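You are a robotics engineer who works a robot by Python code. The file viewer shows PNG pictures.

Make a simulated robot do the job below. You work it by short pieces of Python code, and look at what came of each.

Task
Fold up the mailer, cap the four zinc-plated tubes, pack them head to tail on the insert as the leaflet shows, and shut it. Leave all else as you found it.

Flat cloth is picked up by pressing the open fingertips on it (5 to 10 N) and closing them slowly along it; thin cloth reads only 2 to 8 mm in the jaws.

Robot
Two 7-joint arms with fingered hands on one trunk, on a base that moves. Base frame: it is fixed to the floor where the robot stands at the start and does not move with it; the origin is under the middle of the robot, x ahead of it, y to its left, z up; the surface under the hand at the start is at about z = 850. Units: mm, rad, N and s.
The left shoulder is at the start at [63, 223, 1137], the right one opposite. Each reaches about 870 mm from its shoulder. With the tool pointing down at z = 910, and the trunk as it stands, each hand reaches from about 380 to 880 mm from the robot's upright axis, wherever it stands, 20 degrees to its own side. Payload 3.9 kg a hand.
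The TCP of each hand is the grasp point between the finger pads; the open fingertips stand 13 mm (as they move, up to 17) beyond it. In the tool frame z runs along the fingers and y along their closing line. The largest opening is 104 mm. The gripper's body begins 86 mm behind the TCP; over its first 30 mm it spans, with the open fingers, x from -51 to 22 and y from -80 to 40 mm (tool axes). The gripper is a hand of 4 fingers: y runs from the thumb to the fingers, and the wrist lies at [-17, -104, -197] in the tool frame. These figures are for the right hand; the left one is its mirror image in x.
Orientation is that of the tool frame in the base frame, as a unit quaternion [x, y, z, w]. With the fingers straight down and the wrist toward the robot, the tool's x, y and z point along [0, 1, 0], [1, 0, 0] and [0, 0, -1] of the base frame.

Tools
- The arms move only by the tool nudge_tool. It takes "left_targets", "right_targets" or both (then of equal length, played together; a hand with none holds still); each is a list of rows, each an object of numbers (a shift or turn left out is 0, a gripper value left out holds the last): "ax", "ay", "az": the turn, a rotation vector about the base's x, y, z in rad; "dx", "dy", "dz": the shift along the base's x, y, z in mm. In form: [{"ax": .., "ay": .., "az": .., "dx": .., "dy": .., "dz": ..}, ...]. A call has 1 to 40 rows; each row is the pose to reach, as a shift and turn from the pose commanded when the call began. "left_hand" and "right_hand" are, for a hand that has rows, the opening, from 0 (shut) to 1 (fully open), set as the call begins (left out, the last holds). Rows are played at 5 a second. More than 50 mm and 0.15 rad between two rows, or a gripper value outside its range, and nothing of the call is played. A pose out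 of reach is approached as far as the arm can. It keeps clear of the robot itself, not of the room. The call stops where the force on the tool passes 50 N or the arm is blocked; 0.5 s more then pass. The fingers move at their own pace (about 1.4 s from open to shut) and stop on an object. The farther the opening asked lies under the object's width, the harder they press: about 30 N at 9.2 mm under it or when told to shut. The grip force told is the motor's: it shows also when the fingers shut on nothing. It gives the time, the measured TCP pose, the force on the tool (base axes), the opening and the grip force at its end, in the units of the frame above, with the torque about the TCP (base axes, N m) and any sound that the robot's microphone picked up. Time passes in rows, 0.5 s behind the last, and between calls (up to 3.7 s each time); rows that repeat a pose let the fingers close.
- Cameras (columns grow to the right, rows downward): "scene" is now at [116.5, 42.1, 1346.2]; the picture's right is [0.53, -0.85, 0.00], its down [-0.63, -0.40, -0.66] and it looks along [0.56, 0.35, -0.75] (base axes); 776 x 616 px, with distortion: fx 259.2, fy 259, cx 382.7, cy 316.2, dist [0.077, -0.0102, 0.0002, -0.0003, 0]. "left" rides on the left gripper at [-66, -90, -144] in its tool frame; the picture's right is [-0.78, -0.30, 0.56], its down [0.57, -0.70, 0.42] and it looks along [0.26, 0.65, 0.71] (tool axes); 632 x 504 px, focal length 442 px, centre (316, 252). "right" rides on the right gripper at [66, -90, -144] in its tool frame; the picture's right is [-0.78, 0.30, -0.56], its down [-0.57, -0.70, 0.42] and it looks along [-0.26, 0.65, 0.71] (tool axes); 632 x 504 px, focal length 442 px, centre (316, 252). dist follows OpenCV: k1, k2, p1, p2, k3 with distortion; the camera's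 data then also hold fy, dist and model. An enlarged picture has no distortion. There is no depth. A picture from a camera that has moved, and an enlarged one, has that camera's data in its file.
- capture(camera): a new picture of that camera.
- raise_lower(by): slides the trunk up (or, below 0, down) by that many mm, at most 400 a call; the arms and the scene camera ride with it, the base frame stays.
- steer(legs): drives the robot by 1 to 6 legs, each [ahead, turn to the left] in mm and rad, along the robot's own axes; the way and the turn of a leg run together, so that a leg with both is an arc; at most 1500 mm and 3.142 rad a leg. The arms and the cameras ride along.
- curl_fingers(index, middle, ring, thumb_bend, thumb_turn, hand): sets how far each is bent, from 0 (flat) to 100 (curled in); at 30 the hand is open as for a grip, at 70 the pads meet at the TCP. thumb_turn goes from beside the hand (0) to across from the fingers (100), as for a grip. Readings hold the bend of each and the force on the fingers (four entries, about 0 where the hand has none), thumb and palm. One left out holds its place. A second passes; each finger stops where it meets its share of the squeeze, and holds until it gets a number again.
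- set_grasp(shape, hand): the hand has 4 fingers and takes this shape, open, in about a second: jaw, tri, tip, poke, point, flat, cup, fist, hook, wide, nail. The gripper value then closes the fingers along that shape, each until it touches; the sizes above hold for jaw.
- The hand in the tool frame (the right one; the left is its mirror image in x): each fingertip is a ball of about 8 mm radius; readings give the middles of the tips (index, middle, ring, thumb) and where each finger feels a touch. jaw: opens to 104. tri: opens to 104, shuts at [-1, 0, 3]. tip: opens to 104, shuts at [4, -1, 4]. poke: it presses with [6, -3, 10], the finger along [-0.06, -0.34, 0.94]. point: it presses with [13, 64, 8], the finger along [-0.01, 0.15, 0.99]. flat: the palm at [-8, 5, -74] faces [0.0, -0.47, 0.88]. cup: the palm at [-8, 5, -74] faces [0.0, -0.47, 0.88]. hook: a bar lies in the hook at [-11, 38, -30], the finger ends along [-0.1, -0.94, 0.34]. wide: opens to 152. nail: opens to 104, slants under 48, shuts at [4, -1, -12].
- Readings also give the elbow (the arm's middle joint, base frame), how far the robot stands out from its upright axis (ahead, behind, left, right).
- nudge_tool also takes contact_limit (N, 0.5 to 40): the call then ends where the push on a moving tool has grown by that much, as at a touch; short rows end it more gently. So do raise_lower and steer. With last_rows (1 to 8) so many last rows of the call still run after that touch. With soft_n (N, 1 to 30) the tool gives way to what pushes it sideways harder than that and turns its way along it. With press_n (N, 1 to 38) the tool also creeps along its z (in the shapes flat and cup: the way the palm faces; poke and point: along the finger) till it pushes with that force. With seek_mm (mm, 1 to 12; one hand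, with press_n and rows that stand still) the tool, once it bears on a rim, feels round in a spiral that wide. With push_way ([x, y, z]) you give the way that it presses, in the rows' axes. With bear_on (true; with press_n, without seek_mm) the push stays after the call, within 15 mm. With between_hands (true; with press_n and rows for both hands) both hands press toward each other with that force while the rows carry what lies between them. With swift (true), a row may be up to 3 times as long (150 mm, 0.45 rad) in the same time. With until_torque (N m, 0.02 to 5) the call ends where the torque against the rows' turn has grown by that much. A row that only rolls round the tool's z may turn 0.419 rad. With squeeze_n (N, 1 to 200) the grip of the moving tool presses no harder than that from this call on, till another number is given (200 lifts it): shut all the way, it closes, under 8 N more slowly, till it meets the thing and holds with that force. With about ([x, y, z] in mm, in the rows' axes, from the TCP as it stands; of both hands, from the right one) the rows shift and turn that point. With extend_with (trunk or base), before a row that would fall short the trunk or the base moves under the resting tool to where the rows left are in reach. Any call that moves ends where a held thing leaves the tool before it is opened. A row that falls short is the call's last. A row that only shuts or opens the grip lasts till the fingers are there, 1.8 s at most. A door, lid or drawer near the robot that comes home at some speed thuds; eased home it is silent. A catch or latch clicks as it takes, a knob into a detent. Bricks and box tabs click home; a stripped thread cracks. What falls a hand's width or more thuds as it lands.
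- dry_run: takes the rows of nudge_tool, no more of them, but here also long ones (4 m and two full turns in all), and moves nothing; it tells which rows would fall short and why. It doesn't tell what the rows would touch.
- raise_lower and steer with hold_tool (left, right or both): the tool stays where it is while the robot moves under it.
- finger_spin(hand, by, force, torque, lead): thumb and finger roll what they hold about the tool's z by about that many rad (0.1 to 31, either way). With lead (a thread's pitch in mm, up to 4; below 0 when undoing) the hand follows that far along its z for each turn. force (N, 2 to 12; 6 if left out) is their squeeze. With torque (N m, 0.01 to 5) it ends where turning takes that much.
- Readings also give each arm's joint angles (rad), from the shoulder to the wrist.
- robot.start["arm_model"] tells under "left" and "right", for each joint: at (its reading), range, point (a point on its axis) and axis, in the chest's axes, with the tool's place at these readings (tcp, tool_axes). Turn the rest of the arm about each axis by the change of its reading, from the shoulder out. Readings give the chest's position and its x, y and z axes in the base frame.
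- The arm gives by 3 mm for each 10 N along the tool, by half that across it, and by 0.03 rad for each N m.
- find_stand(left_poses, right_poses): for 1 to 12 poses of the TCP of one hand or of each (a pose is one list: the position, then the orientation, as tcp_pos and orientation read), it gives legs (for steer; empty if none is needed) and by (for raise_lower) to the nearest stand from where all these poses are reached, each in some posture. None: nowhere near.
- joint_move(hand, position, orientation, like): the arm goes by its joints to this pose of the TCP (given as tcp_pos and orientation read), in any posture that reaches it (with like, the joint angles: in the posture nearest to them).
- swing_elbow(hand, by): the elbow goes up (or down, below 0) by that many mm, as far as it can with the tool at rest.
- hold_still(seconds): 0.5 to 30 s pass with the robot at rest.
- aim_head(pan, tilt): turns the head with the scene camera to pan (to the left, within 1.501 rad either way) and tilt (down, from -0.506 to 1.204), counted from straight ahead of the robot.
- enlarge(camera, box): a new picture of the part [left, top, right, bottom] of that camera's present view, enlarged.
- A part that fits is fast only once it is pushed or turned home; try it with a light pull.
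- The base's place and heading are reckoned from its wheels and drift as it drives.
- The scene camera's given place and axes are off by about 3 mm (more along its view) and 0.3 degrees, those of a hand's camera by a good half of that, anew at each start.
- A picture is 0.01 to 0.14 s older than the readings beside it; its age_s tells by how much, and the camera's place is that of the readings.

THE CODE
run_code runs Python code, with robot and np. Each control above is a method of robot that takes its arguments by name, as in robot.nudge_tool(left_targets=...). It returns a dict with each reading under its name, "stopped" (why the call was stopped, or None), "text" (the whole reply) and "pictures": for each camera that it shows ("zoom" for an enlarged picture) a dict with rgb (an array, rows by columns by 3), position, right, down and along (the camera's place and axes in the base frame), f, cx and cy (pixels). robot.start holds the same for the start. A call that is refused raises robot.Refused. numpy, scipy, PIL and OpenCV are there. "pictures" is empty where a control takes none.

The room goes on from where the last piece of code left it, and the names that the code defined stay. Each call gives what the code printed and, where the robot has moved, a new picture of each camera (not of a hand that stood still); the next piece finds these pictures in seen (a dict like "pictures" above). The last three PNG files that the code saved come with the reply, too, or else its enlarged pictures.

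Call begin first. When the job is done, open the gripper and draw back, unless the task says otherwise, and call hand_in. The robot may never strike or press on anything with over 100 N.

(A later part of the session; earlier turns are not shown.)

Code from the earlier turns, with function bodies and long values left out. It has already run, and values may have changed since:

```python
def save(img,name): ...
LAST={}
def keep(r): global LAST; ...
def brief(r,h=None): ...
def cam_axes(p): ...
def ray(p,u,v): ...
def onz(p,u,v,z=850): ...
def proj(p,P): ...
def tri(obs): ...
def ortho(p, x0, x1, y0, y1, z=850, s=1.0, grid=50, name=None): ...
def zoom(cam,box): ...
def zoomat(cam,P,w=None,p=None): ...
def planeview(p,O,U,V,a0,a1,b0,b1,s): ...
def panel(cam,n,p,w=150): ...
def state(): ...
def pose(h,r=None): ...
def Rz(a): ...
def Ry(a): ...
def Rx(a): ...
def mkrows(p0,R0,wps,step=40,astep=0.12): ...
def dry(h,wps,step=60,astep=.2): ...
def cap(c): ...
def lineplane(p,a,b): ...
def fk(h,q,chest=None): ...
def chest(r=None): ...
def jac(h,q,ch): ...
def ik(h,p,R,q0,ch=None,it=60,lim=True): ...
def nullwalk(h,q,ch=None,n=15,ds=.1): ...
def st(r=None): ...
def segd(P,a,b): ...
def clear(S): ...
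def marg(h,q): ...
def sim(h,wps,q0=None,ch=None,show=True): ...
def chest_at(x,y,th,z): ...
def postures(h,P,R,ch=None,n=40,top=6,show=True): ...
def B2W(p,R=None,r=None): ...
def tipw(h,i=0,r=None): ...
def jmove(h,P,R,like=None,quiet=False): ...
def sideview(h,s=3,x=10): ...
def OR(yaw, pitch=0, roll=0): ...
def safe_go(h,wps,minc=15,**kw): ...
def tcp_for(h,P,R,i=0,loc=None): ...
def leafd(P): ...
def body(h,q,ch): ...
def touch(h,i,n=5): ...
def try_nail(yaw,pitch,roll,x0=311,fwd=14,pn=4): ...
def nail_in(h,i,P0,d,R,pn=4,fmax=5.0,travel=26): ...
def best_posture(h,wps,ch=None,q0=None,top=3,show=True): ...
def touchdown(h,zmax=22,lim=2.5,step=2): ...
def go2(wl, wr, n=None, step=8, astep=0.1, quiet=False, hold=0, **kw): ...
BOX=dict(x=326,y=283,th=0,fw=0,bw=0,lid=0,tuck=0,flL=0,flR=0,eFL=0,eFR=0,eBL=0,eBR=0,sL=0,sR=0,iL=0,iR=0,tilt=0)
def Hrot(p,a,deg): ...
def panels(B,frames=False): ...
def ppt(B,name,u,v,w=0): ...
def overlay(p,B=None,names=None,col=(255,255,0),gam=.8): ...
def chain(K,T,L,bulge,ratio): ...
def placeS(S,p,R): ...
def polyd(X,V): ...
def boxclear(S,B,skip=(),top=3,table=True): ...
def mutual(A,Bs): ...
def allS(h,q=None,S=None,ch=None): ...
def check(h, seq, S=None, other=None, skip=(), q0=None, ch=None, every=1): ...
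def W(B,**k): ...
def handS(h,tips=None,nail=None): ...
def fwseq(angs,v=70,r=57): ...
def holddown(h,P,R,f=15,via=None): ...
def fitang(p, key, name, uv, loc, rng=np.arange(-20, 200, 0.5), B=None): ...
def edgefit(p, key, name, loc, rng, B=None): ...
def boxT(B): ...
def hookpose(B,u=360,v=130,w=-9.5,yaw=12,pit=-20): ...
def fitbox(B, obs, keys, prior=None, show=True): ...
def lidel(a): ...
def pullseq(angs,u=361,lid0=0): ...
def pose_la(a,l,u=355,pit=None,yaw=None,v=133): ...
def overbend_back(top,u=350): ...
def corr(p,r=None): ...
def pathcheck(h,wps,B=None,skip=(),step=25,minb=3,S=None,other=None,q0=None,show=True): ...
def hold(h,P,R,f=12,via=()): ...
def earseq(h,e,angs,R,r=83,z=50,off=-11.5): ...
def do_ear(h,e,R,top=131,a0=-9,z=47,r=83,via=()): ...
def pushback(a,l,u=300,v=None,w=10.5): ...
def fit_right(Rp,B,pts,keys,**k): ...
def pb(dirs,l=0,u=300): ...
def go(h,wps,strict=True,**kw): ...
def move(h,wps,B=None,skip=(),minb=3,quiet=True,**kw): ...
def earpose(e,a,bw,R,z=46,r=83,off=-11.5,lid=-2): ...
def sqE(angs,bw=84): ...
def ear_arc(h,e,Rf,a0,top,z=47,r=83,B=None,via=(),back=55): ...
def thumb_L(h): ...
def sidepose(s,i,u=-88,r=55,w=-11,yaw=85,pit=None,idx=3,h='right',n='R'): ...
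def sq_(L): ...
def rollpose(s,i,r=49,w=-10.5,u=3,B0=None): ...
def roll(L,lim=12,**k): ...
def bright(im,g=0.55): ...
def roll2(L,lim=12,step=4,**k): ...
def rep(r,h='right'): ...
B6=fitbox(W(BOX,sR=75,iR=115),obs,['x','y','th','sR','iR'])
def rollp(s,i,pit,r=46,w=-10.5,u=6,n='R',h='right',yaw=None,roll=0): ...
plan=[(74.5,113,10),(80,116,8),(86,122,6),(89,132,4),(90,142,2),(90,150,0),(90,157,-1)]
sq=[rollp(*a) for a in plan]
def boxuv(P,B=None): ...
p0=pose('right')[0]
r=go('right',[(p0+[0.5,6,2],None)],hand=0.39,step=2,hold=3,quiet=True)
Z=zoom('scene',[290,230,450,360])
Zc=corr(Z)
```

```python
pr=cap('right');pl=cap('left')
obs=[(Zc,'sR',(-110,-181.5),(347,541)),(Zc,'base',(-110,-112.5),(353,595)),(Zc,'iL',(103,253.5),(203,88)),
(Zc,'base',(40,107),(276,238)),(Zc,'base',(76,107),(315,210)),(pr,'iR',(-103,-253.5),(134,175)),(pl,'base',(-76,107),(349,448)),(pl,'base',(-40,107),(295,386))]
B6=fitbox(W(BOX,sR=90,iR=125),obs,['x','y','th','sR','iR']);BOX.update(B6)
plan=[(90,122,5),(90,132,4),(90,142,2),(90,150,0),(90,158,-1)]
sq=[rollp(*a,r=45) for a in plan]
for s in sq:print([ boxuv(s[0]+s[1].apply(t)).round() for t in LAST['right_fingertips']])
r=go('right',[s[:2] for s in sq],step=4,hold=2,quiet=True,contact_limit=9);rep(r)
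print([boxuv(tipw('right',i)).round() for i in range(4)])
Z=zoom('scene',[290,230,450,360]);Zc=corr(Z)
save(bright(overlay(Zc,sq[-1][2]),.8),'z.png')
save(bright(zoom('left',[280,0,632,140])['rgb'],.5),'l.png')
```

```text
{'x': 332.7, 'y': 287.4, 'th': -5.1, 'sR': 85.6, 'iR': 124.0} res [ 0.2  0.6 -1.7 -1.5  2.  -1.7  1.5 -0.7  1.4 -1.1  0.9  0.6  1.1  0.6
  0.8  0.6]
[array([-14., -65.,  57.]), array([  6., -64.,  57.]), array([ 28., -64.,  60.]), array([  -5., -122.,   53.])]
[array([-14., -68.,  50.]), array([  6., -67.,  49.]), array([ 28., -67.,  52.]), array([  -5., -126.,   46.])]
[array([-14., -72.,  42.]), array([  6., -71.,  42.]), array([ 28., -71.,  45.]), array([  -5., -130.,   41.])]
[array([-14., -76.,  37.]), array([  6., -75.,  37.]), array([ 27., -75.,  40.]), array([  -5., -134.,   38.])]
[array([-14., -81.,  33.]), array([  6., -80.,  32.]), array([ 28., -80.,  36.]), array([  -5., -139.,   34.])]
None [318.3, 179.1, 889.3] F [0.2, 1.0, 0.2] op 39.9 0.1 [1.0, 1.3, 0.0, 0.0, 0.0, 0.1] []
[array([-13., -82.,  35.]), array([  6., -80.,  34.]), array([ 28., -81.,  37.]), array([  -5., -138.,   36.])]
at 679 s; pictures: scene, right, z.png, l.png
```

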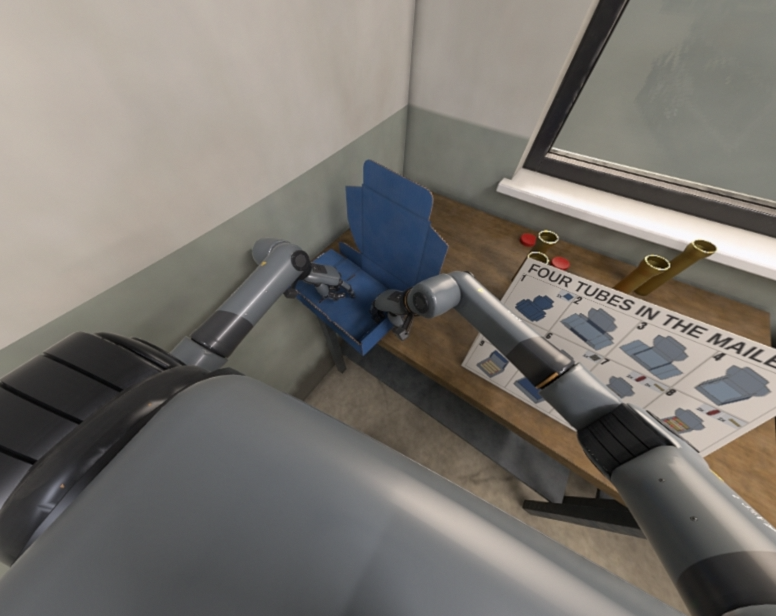

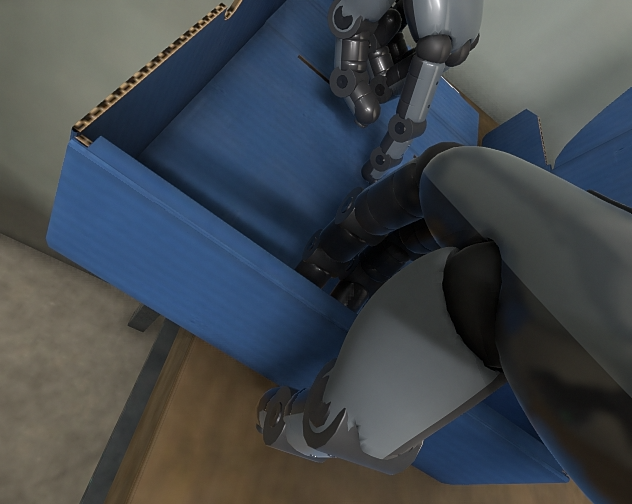

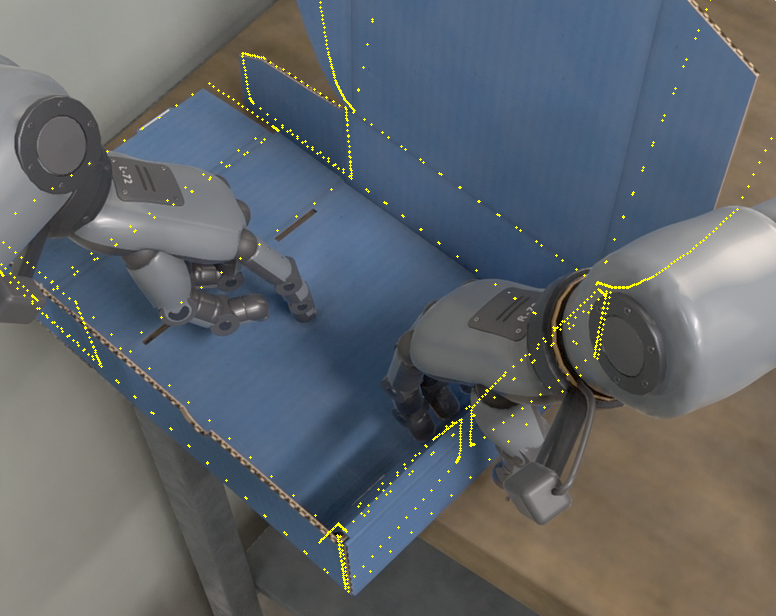

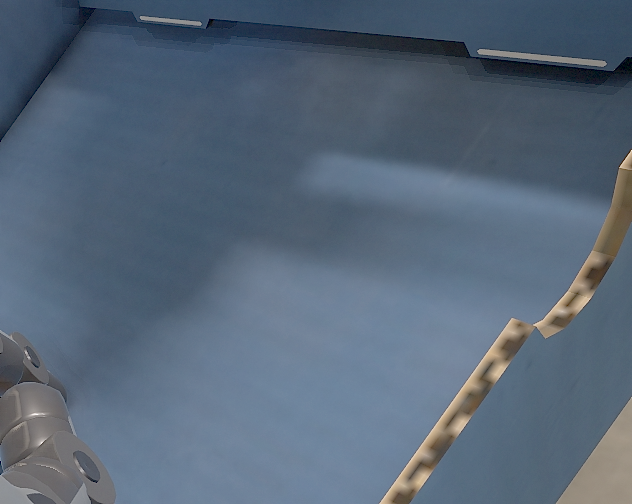

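```python
p0=pose('right')[0]
r=go('right',[(p0+[0.4,5,-5],None)],hand=0.24,step=2.5,hold=3,quiet=True,squeeze_n=25);rep(r)
print([boxuv(tipw('right',i)).round() for i in range(4)])
r=go('right',[(None,None)],hand=0.0,hold=8,quiet=True,squeeze_n=25);rep(r)
print([boxuv(tipw('right',i)).round() for i in range(4)]);print([k for k in r if k not in robot.start])
Z=zoom('scene',[290,230,450,360]);Zc=corr(Z)
save(bright(Z['rgb'],.8),'z.png')
save(bright(zoom('left',[280,0,632,140])['rgb'],.5),'l.png')
```

```text
None [318.6, 183.1, 882.2] F [-1.2, -0.3, 0.9] op 26.8 10.3 [2.1, 0.4, 0.0, 0.0, 3.6, 0.0] []
[array([-14., -84.,  27.]), array([  6., -82.,  27.]), array([ 27., -82.,  30.]), array([  -5., -122.,   29.])]
None [318.2, 182.7, 882.5] F [-0.5, -3.9, 2.2] op 19.1 25.6 [11.0, 4.8, 1.7, 0.1, 22.2, 0.1] []
[array([-13., -88.,  27.]), array([  7., -86.,  27.]), array([ 26., -88.,  31.]), array([  -5., -121.,   30.])]
['left_mean force', 'left_still pressing with', 'left_touch', 'right_mean force', 'right_touch', "right joints allow a turn about the tool's z of", 'stops so far']
at 683 s; pictures: scene, right, z.png, l.png
```

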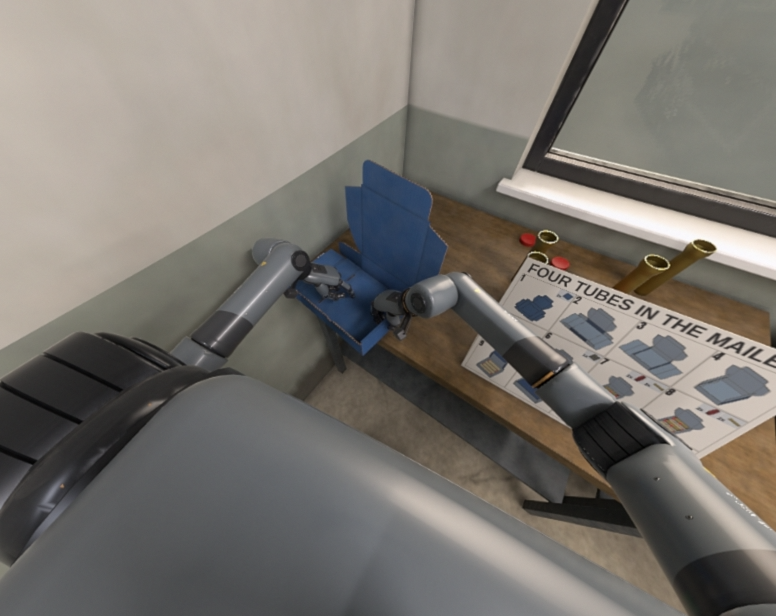

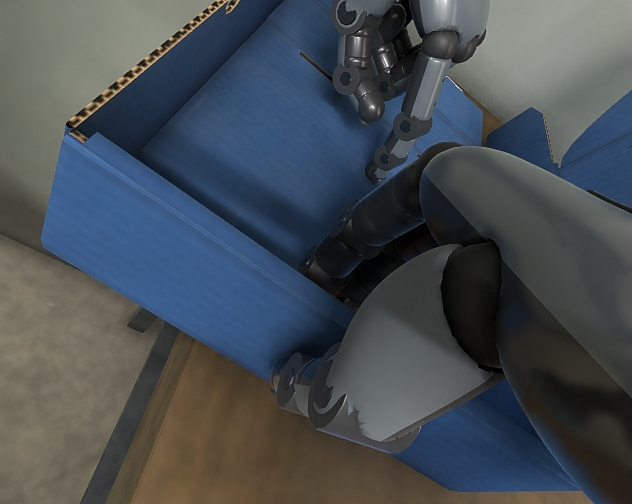

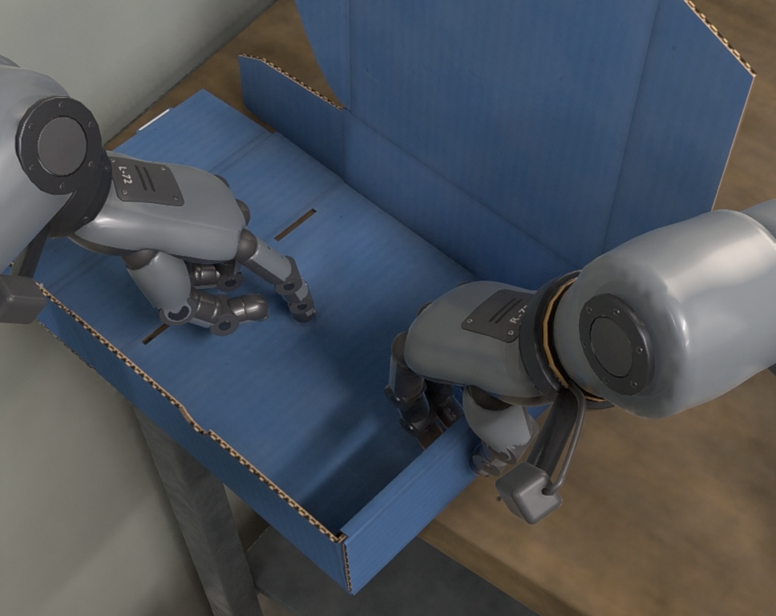

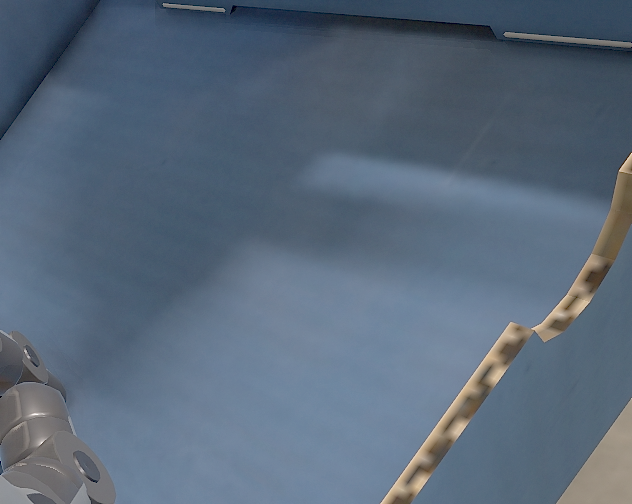

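```python
r=go('right',[(None,None)],hand=0.0,hold=8,quiet=True,squeeze_n=200);rep(r)
print([boxuv(tipw('right',i)).round() for i in range(4)],r['right_touch']);print([k for k in r if k not in robot.start])
zl=zoom('left',[500,0,632,70]);save(bright(zl['rgb'],.5),'l.png')
zr=zoom('right',[40,90,160,190]);save(bright(zr['rgb'],.6),'r.png')
```

```text
None [315.9, 181.5, 881.5] F [-1.4, -4.8, 1.8] op 18.5 30.1 [12.7, 5.1, 1.5, 0.0, 25.4, 0.0] []
[array([-15., -90.,  27.]), array([  4., -89.,  28.]), array([ 24., -89.,  31.]), array([  -7., -122.,   28.])] [[7.4, 11.7, 5.7], [-11.0, 11.8, 5.0], [-31.0, 10.5, 0.2], [-0.9, -8.8, 2.1]]
['left_mean force', 'left_still pressing with', 'left_touch', 'right_mean force', 'right_touch', "right joints allow a turn about the tool's z of", 'stops so far']
at 685 s; pictures: scene, left, l.png, r.png
```

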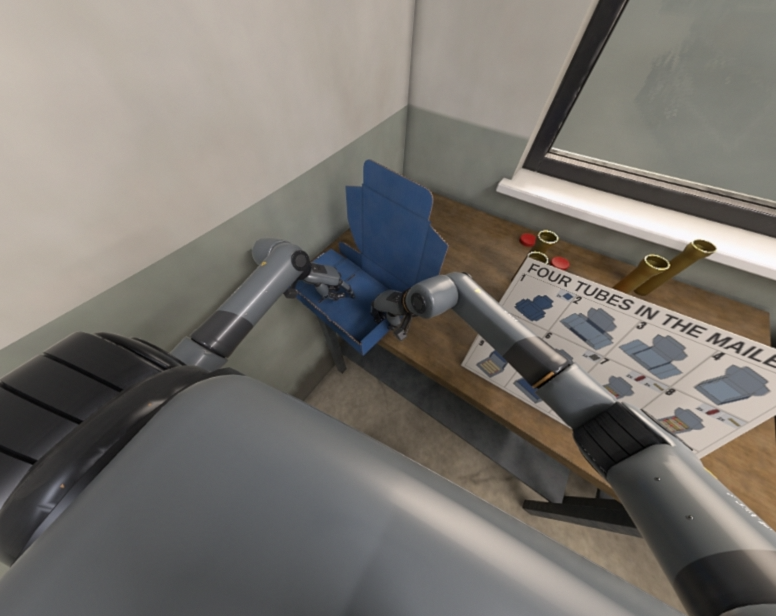

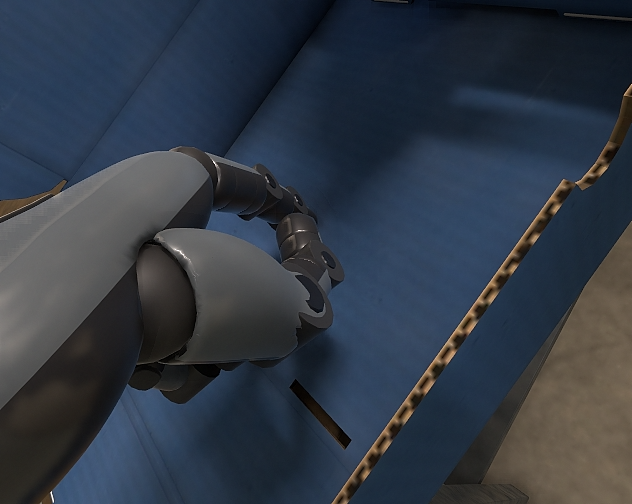

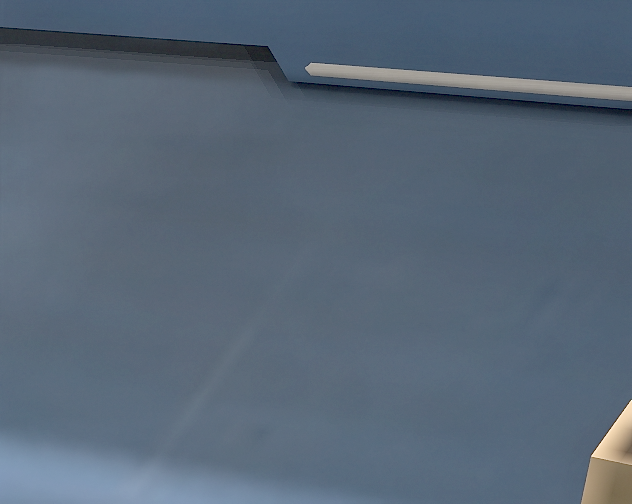

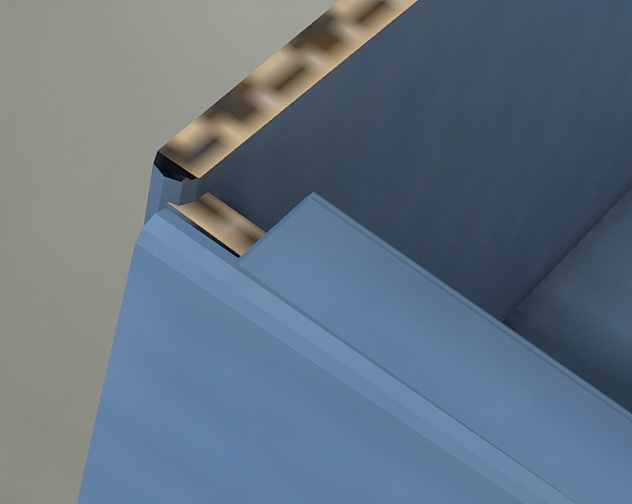

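```python
pl=cap('left');pr=cap('right')
for z_ in (852.5,853.5):
    print(z_,[boxuv(onz(zl,uv,z_)).round(1) for uv in [(291,82),(630,107)]])
zs=zoom('left',[270,365,380,465]);save(bright(zs['rgb'],.6),'slot.png')
print([boxuv(onz(zr,uv,z_)).round(1) for uv,z_ in [((240,260),922),((314,194),922),((168,203),921),((137,240),918),((157,150),919),((200,179),919),((207,193),916),((265,232),916)]])
zl2=zoom('left',[335,0,455,50]);save(bright(zl2['rgb'],.5),'l.png')
print(boxT(BOX))
```

```text
Traceback (most recent call last):
  File "code128", line 3, in <module>
    print(z_,[boxuv(onz(zl,uv,z_)).round(1) for uv in [(291,82),(630,107)]])
                    ~~~^^^^^^^^^^
  File "code6", line 11, in onz
    o,d=ray(p,u,v); return o+d*(z-o[2])/d[2]
        ~~~^^^^^^^
  File "code6", line 8, in ray
    else: x,y=(u-p['cx'])/f,(v-p['cy'])/fy
               ~^~~~~~~~
TypeError: unsupported operand type(s) for -: 'tuple' and 'float'
at 685 s; pictures: none, as the robot has not moved
```

```python
for z_ in (852.5,853.5):
    print(z_,[boxuv(onz(zl,*uv,z_)).round(1) for uv in [(291,82),(630,107)]])
zs=zoom('left',[270,365,380,465]);save(bright(zs['rgb'],.6),'slot.png')
print([boxuv(onz(zr,*uv,z_)).round(1) for uv,z_ in [((240,260),922),((314,194),922),((168,203),921),((137,240),918),((157,150),919),((200,179),919),((207,193),916),((265,232),916)]])
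zl2=zoom('left',[335,0,455,50]);save(bright(zl2['rgb'],.5),'l.png')
print(boxT(BOX))
```

```text
852.5 [array([-41. , -87.2,   1.5]), array([-68.5, -87.8,   1.5])]
853.5 [array([-41.7, -86.3,   2.5]), array([-69. , -86.9,   2.5])]
[array([-106.4, -119. ,   71. ]), array([-106.5, -112.6,   71. ]), array([-111.1, -117.9,   70. ]), array([-111.7, -118.9,   67. ]), array([-114.1, -114. ,   68. ]), array([-111.7, -114. ,   68. ]), array([-112. , -112.2,   65. ]), array([-108.5, -112.1,   65. ])]
[[ 9.96041065e-01  8.88942969e-02  0.00000000e+00  3.32700000e+02]
 [-8.88942969e-02  9.96041065e-01 -0.00000000e+00  2.87400000e+02]
 [-0.00000000e+00  0.00000000e+00  1.00000000e+00  8.51000000e+02]
 [ 0.00000000e+00  0.00000000e+00  0.00000000e+00  1.00000000e+00]]
at 685 s; pictures: slot.png, l.png
```

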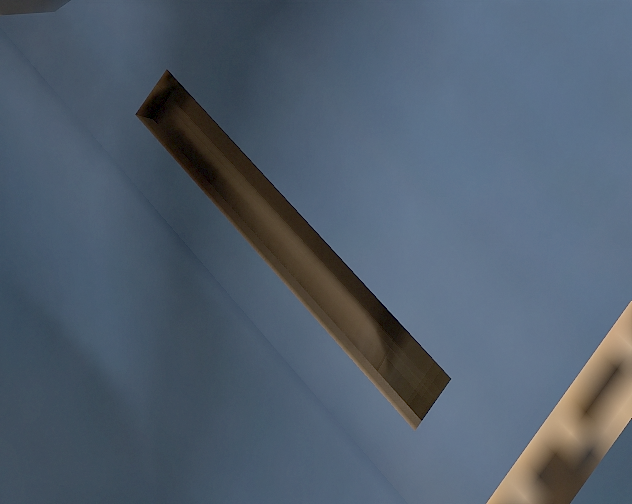

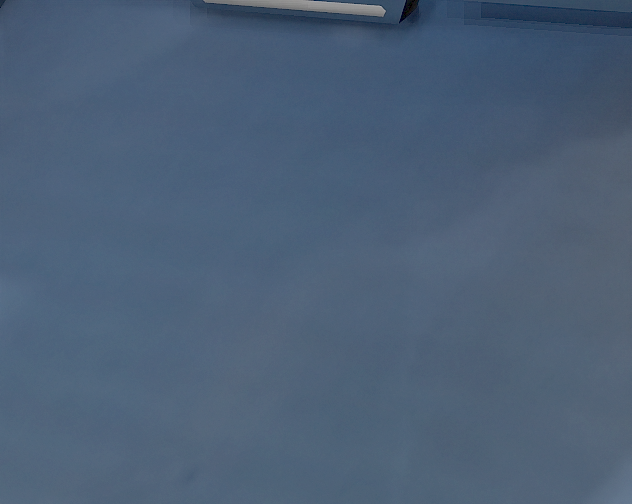

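```python
print([boxuv(onz(zs,*uv,852.5)).round(1) for uv in [(167,70),(136,114),(451,378),(417,429)]])
r=go('right',[(None,None)],hand=0.30,hold=4,quiet=True);rep(r)
p0=pose('right')[0]
r=go('right',[(p0+[0,1,-11],None)],step=3,hold=1,quiet=True,contact_limit=8);rep(r)
print([boxuv(tipw('right',i)).round() for i in range(4)])
r=go('right',[(None,None)],hand=0.0,hold=8,quiet=True);rep(r)
print([boxuv(tipw('right',i)).round() for i in range(4)],r['right_touch']);print([k for k in r if k not in robot.start])
zl=zoom('left',[330,0,632,120]);save(bright(zl['rgb'],.5),'l.png')
```

```text
[array([-40.6, 102.8,   1.5]), array([-40.7, 107.3,   1.5]), array([-77. , 102.2,   1.5]), array([-77.2, 106.7,   1.5])]
None [315.8, 181.7, 881.7] F [-0.2, 1.9, 0.2] op 30.8 0.0 [1.5, 0.3, 0.0, 0.1, 0.0, 0.1] []
None [317.9, 183.8, 874.3] F [0.6, 1.7, 1.1] op 29.2 0.0 [0.6, 0.8, 0.0, 0.1, 0.1, 0.2] []
[array([-14., -80.,  18.]), array([  6., -80.,  18.]), array([ 25., -82.,  22.]), array([  -5., -130.,   20.])]
None [318.6, 180.5, 870.9] F [-2.2, -5.8, -0.2] op 18.2 29.7 [11.3, 3.4, 2.4, 0.0, 24.1, 0.0] []
[array([-13., -92.,  17.]), array([  7., -91.,  17.]), array([ 26., -92.,  21.]), array([  -4., -121.,   18.])] [[7.6, 11.4, 3.9], [-10.7, 11.2, 4.3], [-30.7, 10.6, 1.6], [-0.2, -8.4, 0.3]]
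['left_mean force', 'left_still pressing with', 'left_touch', 'right_mean force', 'right_touch', "right joints allow a turn about the tool's z of", 'stops so far']
at 694 s; pictures: scene, right, left, l.png
```

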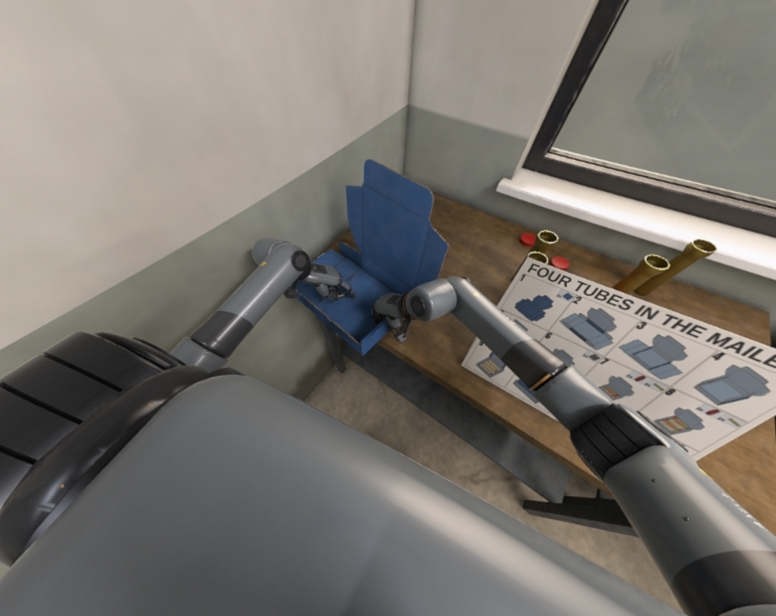

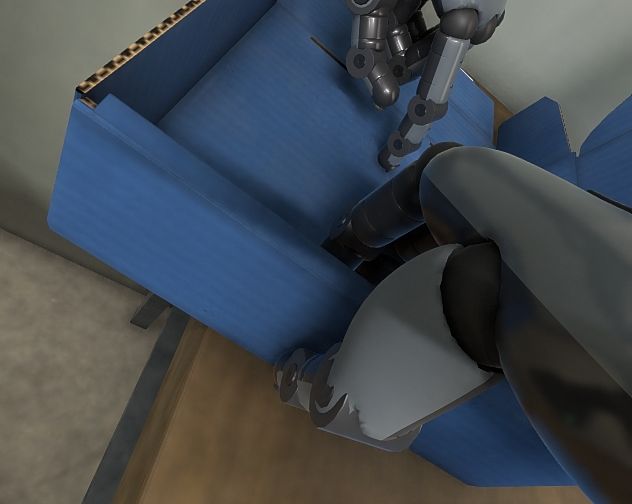

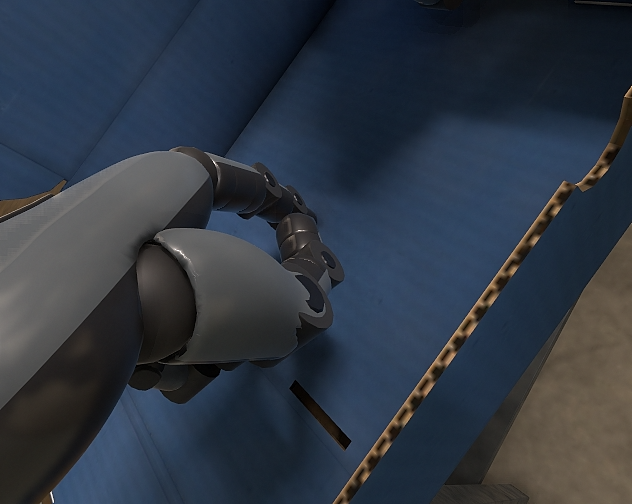

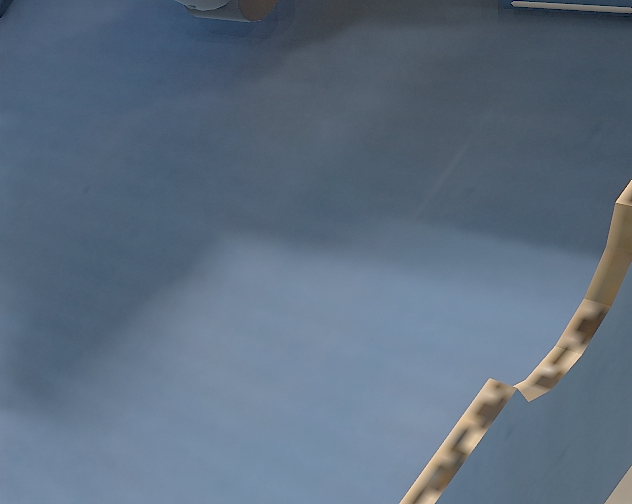

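```python
def nud(h,d=(0,0,0),a=(0,0,0),n=1,hold=2,hand=None,**kw):
    rows=[dict(dx=d[0]*i/n,dy=d[1]*i/n,dz=d[2]*i/n,ax=a[0]*i/n,ay=a[1]*i/n,az=a[2]*i/n) for i in range(1,n+1)];rows+=[rows[-1]]*hold
    if hand is not None:kw[h+'_hand']=hand
    r=keep(robot.nudge_tool(**{h+'_targets':[{k:float(v) for k,v in x.items()} for x in rows]},**kw));rep(r,h)
    ex=[(k,r[k]) for k in r if k not in robot.start and not any(s in k for s in('mean','allow','touch','stops so','still press','stopped in'))]
    if ex:print('   EXTRA',ex)
    return r
for k in range(4):
    r=nud('right',(-0.15,-1.8,0))
    if r['right_opening']<13:break
zl=zoom('left',[330,0,632,120]);save(bright(zl['rgb'],.5),'l.png')
```

```text
None [318.0, 181.1, 872.2] F [-1.8, -6.2, 0.8] op 17.4 29.9 [11.4, 3.4, 2.5, 0.0, 23.1, 0.1] []
None [317.7, 176.3, 871.2] F [-3.0, -7.2, 0.3] op 14.0 29.5 [11.1, 3.6, 1.7, 0.1, 22.7, 0.1] []
None [317.2, 175.6, 871.3] F [-0.6, -4.5, -0.2] op 8.2 30.3 [12.5, 4.9, 2.5, 0.0, 23.7, 0.0] []
at 697 s; pictures: scene, right, left, l.png
```

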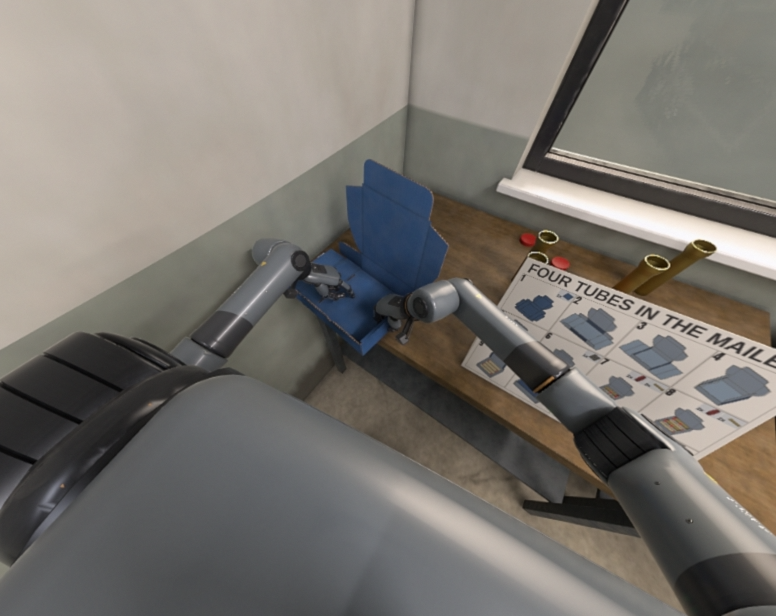

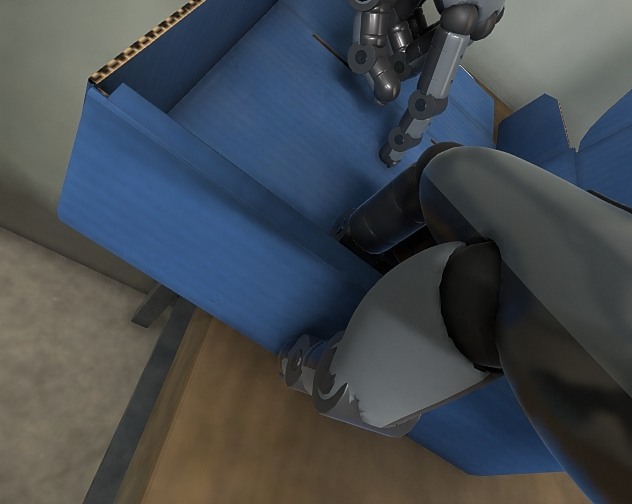

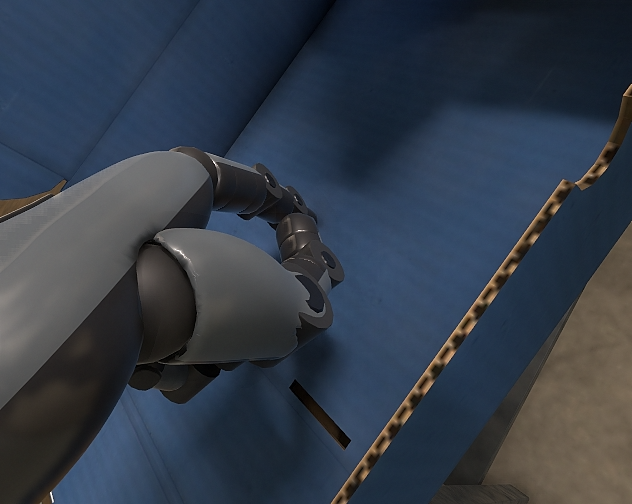

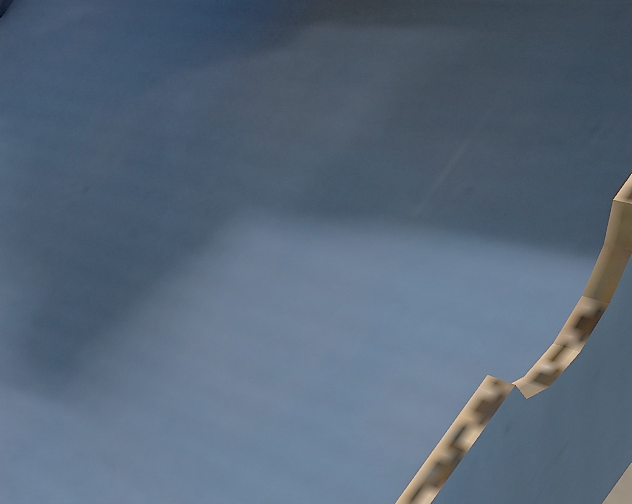

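```python
print(LAST['text'][-700:])
for k in range(3):
    r=nud('right',(-0.15,-1.8,0))
    if r['right_ft_force'][1]>3:break
print(LAST['text'][-300:])
print([boxuv(tipw('right',i)).round() for i in range(4)],r['right_touch'])
```

```text
es: [12.5, 4.9, 2.5, 0.0, 23.7, 0.0]
right_fingertips: [[7.7, 11.7, 3.7], [-11.0, 13.0, 3.1], [-30.8, 13.4, -1.6], [-0.2, -8.1, 1.1]]
right_touch: [[7.5, 6.3, 3.1], [-11.2, 6.4, 3.3], [-30.8, 7.2, -1.3], [-0.3, -2.0, 1.1]]
right_joint angles: [0.747, 0.255, -1.011, 1.323, -2.197, 0.909, 2.836]
right_elbow: [253.2, -259.4, 1097.2]
right joints allow a turn about the tool's z of: [0.349, -1.222]
trunk travel left (down, up): [-749.0, 191.0]
robot x, y, heading: [-80.4, -83.9, 0.215]
stands out: [533.0, 235.0, 484.0, 320.0]
chest position: [-83.8, -85.3, 1295.8]
chest axes: [[0.9766, 0.2152, 0.002], [-0.2152, 0.9766, 0.0012], [-0.0017, -0.0016, 1.0]]
head pan, tilt: [0.452, 1.0]
stops so far: 2
None [317.3, 175.5, 871.0] F [-1.0, -1.9, 0.1] op 9.6 30.4 [13.3, 6.2, 3.2, 0.1, 24.4, 0.0] []
None [317.3, 175.1, 871.2] F [-1.2, 1.9, 0.7] op 9.1 30.1 [13.1, 6.3, 3.7, 0.0, 21.7, 0.0] []
None [318.4, 174.6, 871.1] F [0.0, 3.6, 0.1] op 9.1 29.9 [14.0, 6.9, 4.3, 0.0, 21.1, 0.1] []
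k travel left (down, up): [-749.0, 191.0]
robot x, y, heading: [-80.4, -83.9, 0.215]
stands out: [533.0, 235.0, 484.0, 322.0]
chest position: [-83.4, -83.7, 1296.6]
chest axes: [[0.9765, 0.2153, 0.0014], [-0.2153, 0.9765, 0.0001], [-0.0014, -0.0004, 1.0]]
head pan, tilt: [0.452, 1.0]
stops so far: 2
[array([ -13., -101.,   18.]), array([   7., -101.,   17.]), array([  27., -100.,   21.]), array([  -4., -121.,   19.])] [[7.9, 7.5, 3.3], [-10.5, 7.5, 3.1], [-31.0, 7.8, -0.6], [-0.4, -1.5, 1.2]]
at 701 s; pictures: scene
```

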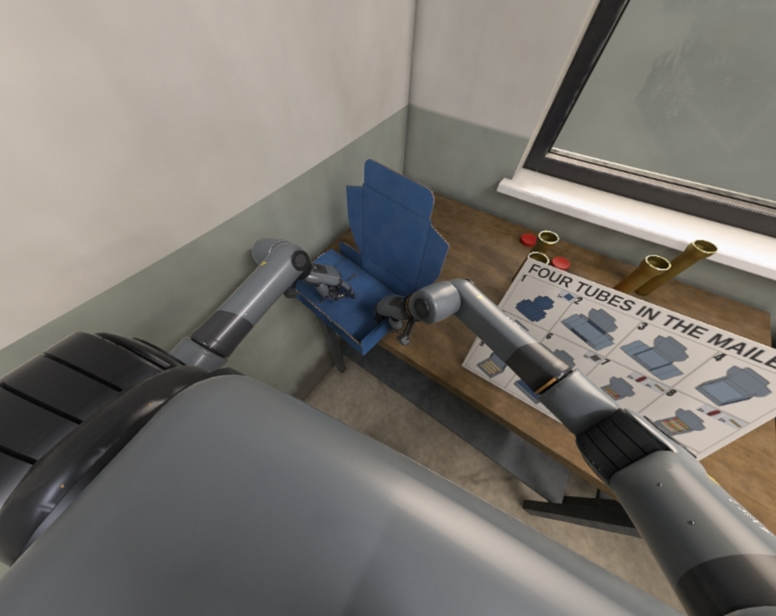

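```python
zr=zoom('right',[60,55,180,155]);save(bright(zr['rgb'],.6),'r0.png')
r=nud('right',(0,1,-3),n=2)
r=nud('right',(0,0,0),hand=0.0,squeeze_n=8,hold=5)
zr=zoom('right',[60,55,180,155]);save(bright(zr['rgb'],.6),'r1.png')
print(LAST['text'][-300:])
```

```text
None [318.5, 174.7, 870.6] F [-0.3, 1.3, 2.2] op 9.6 29.6 [14.4, 7.0, 4.1, 0.0, 23.2, 0.0] []
None [318.7, 174.9, 870.9] F [0.2, 2.6, 0.3] op 11.3 8.2 [3.9, 1.9, 0.9, 0.0, 3.7, 0.1] []
k travel left (down, up): [-749.0, 191.0]
robot x, y, heading: [-80.4, -83.9, 0.215]
stands out: [533.0, 235.0, 484.0, 321.0]
chest position: [-83.7, -84.2, 1296.6]
chest axes: [[0.9766, 0.2151, 0.0018], [-0.2151, 0.9766, 0.0004], [-0.0017, -0.0008, 1.0]]
head pan, tilt: [0.452, 1.0]
stops so far: 2
at 704 s; pictures: scene, left, r0.png, r1.png
```

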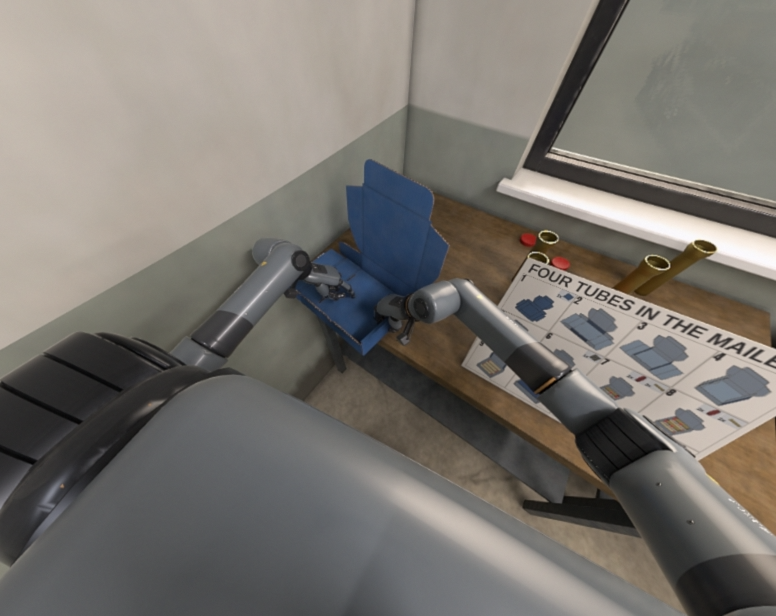

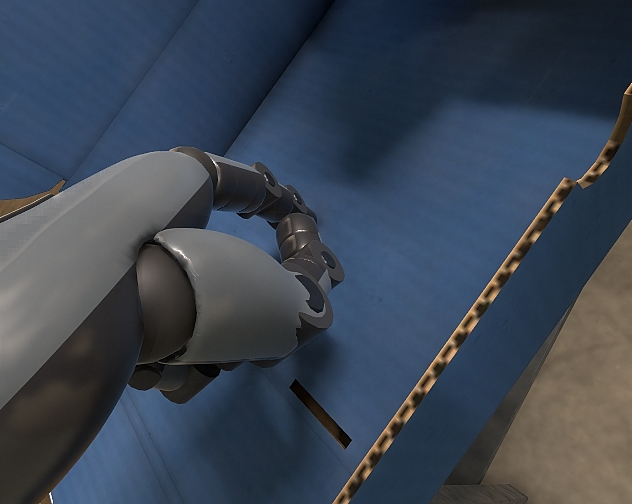

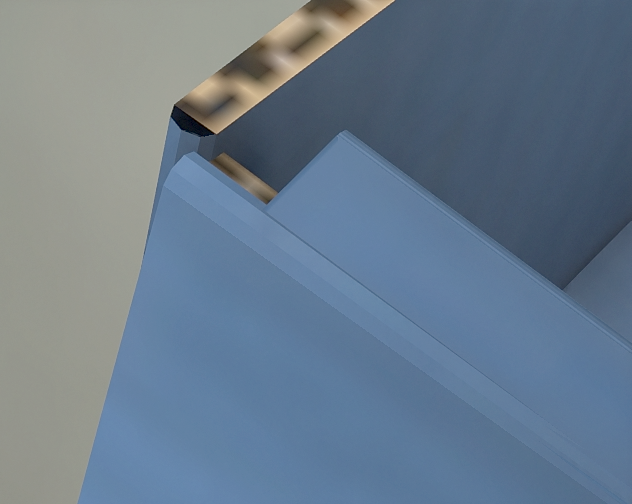

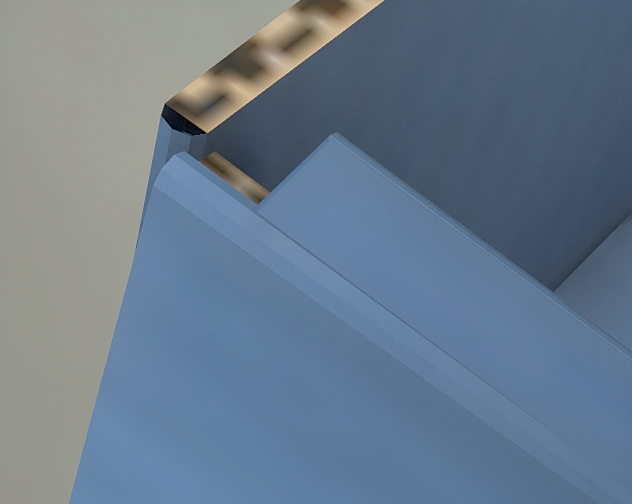

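```python
r=nud('right',(0,0,0),hand=0.22,squeeze_n=200,hold=5);print(r.get('right_touch'))
r=nud('right',(0,0,0),hand=0.4,hold=5);print(r.get('right_touch'))
Z=zoom('scene',[290,230,450,360]);save(bright(Z['rgb'],.7),'z.png')
```

```text
None [317.2, 172.9, 868.8] F [0.6, -0.6, -0.7] op 21.5 0.1 [0.0, 0.0, 0.0, 0.0, 0.0, 0.0] [('heard', 'click, click, click, click')]
   EXTRA [('heard', 'click, click, click, click')]
None
None [317.2, 172.8, 868.7] F [0.4, 0.3, -0.6] op 39.1 0.1 [0.1, 0.0, 0.0, 0.0, 0.0, 0.0] []
None
at 708 s; pictures: scene, right, left, z.png
```

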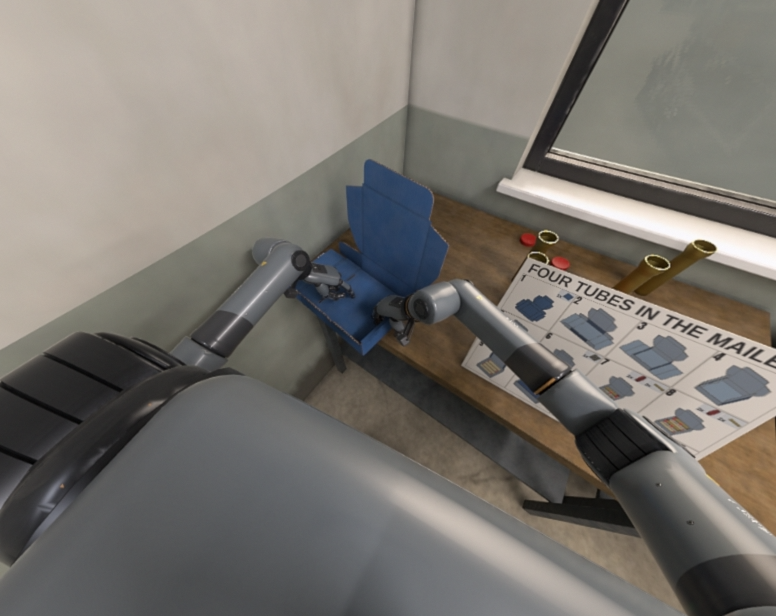

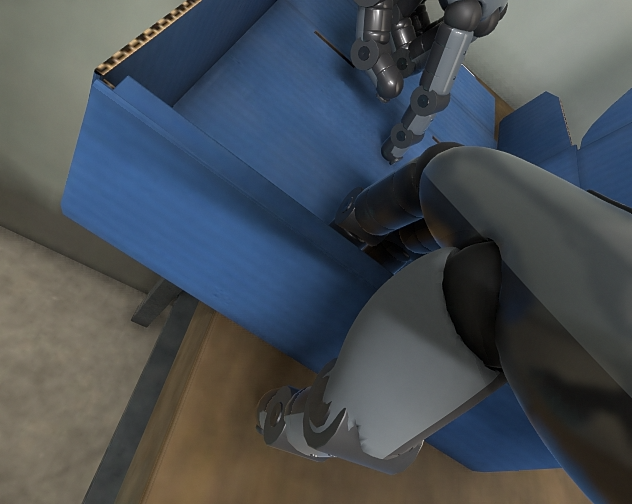

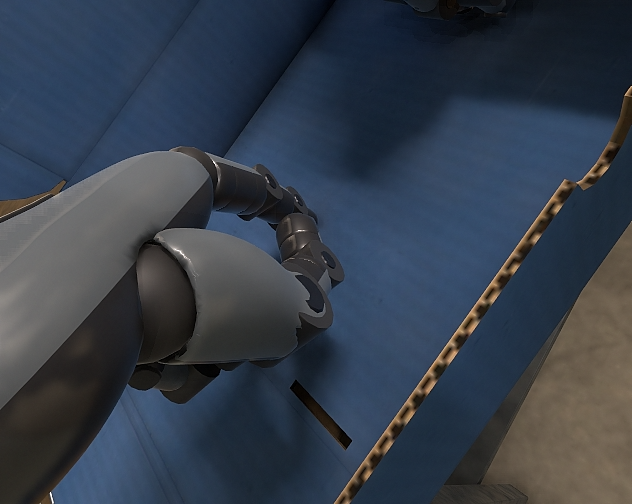

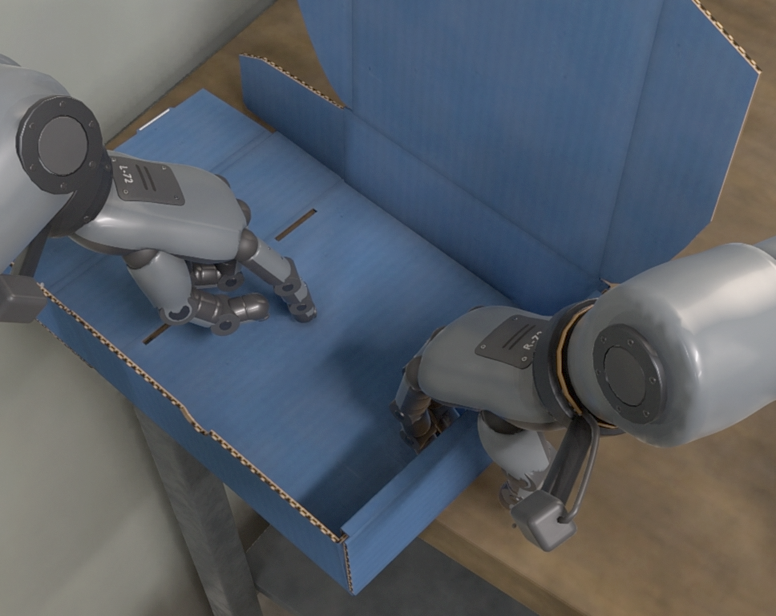

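```python
BOX.update(sR=90,iR=180,eFR=90,eBR=90,fw=90,bw=90,y=288)
r=go('right',[(pose('right')[0]+[0,0,100],None)],step=20,quiet=True);rep(r)
r=go('right',[(pose('right')[0]+[-20,-50,30],None)],step=20,quiet=True);rep(r)
pL,RL_=pose('left')
r=go('left',[(pL+[0,0,25],None)],step=8,quiet=True);rep(r,'left')
r=go('left',[(pL+[0,-40,60],None)],step=15,quiet=True);rep(r,'left')
pl=cap('left');save(bright(pl['rgb'],.5),'l.png')
Z=zoom('scene',[290,230,450,360]);Zc=corr(Z);save(bright(overlay(Zc,BOX),.7),'z.png')
```

```text
None [317.9, 174.6, 970.6] F [-0.3, 0.3, -1.3] op 39.2 0.0 [0.0, 0.0, 0.0, 0.0, 0.1, 0.0] []
None [296.6, 123.8, 1000.6] F [0.7, 0.0, -0.6] op 39.2 0.0 [0.0, 0.0, 0.0, 0.0, 0.0, 0.0] []
None [292.8, 373.1, 876.3] F [0.5, 0.4, -0.2] op 96.1 0.0 [0.0, 0.0, 0.0, 0.0, 0.0, 0.0] []
None [294.9, 334.1, 921.7] F [-0.2, 0.4, 0.1] op 0.0 0.1 [0.0, 0.0, 0.0, 0.0, 0.0, 0.0] []
at 714 s; pictures: scene, right, left, l.png, z.png
```

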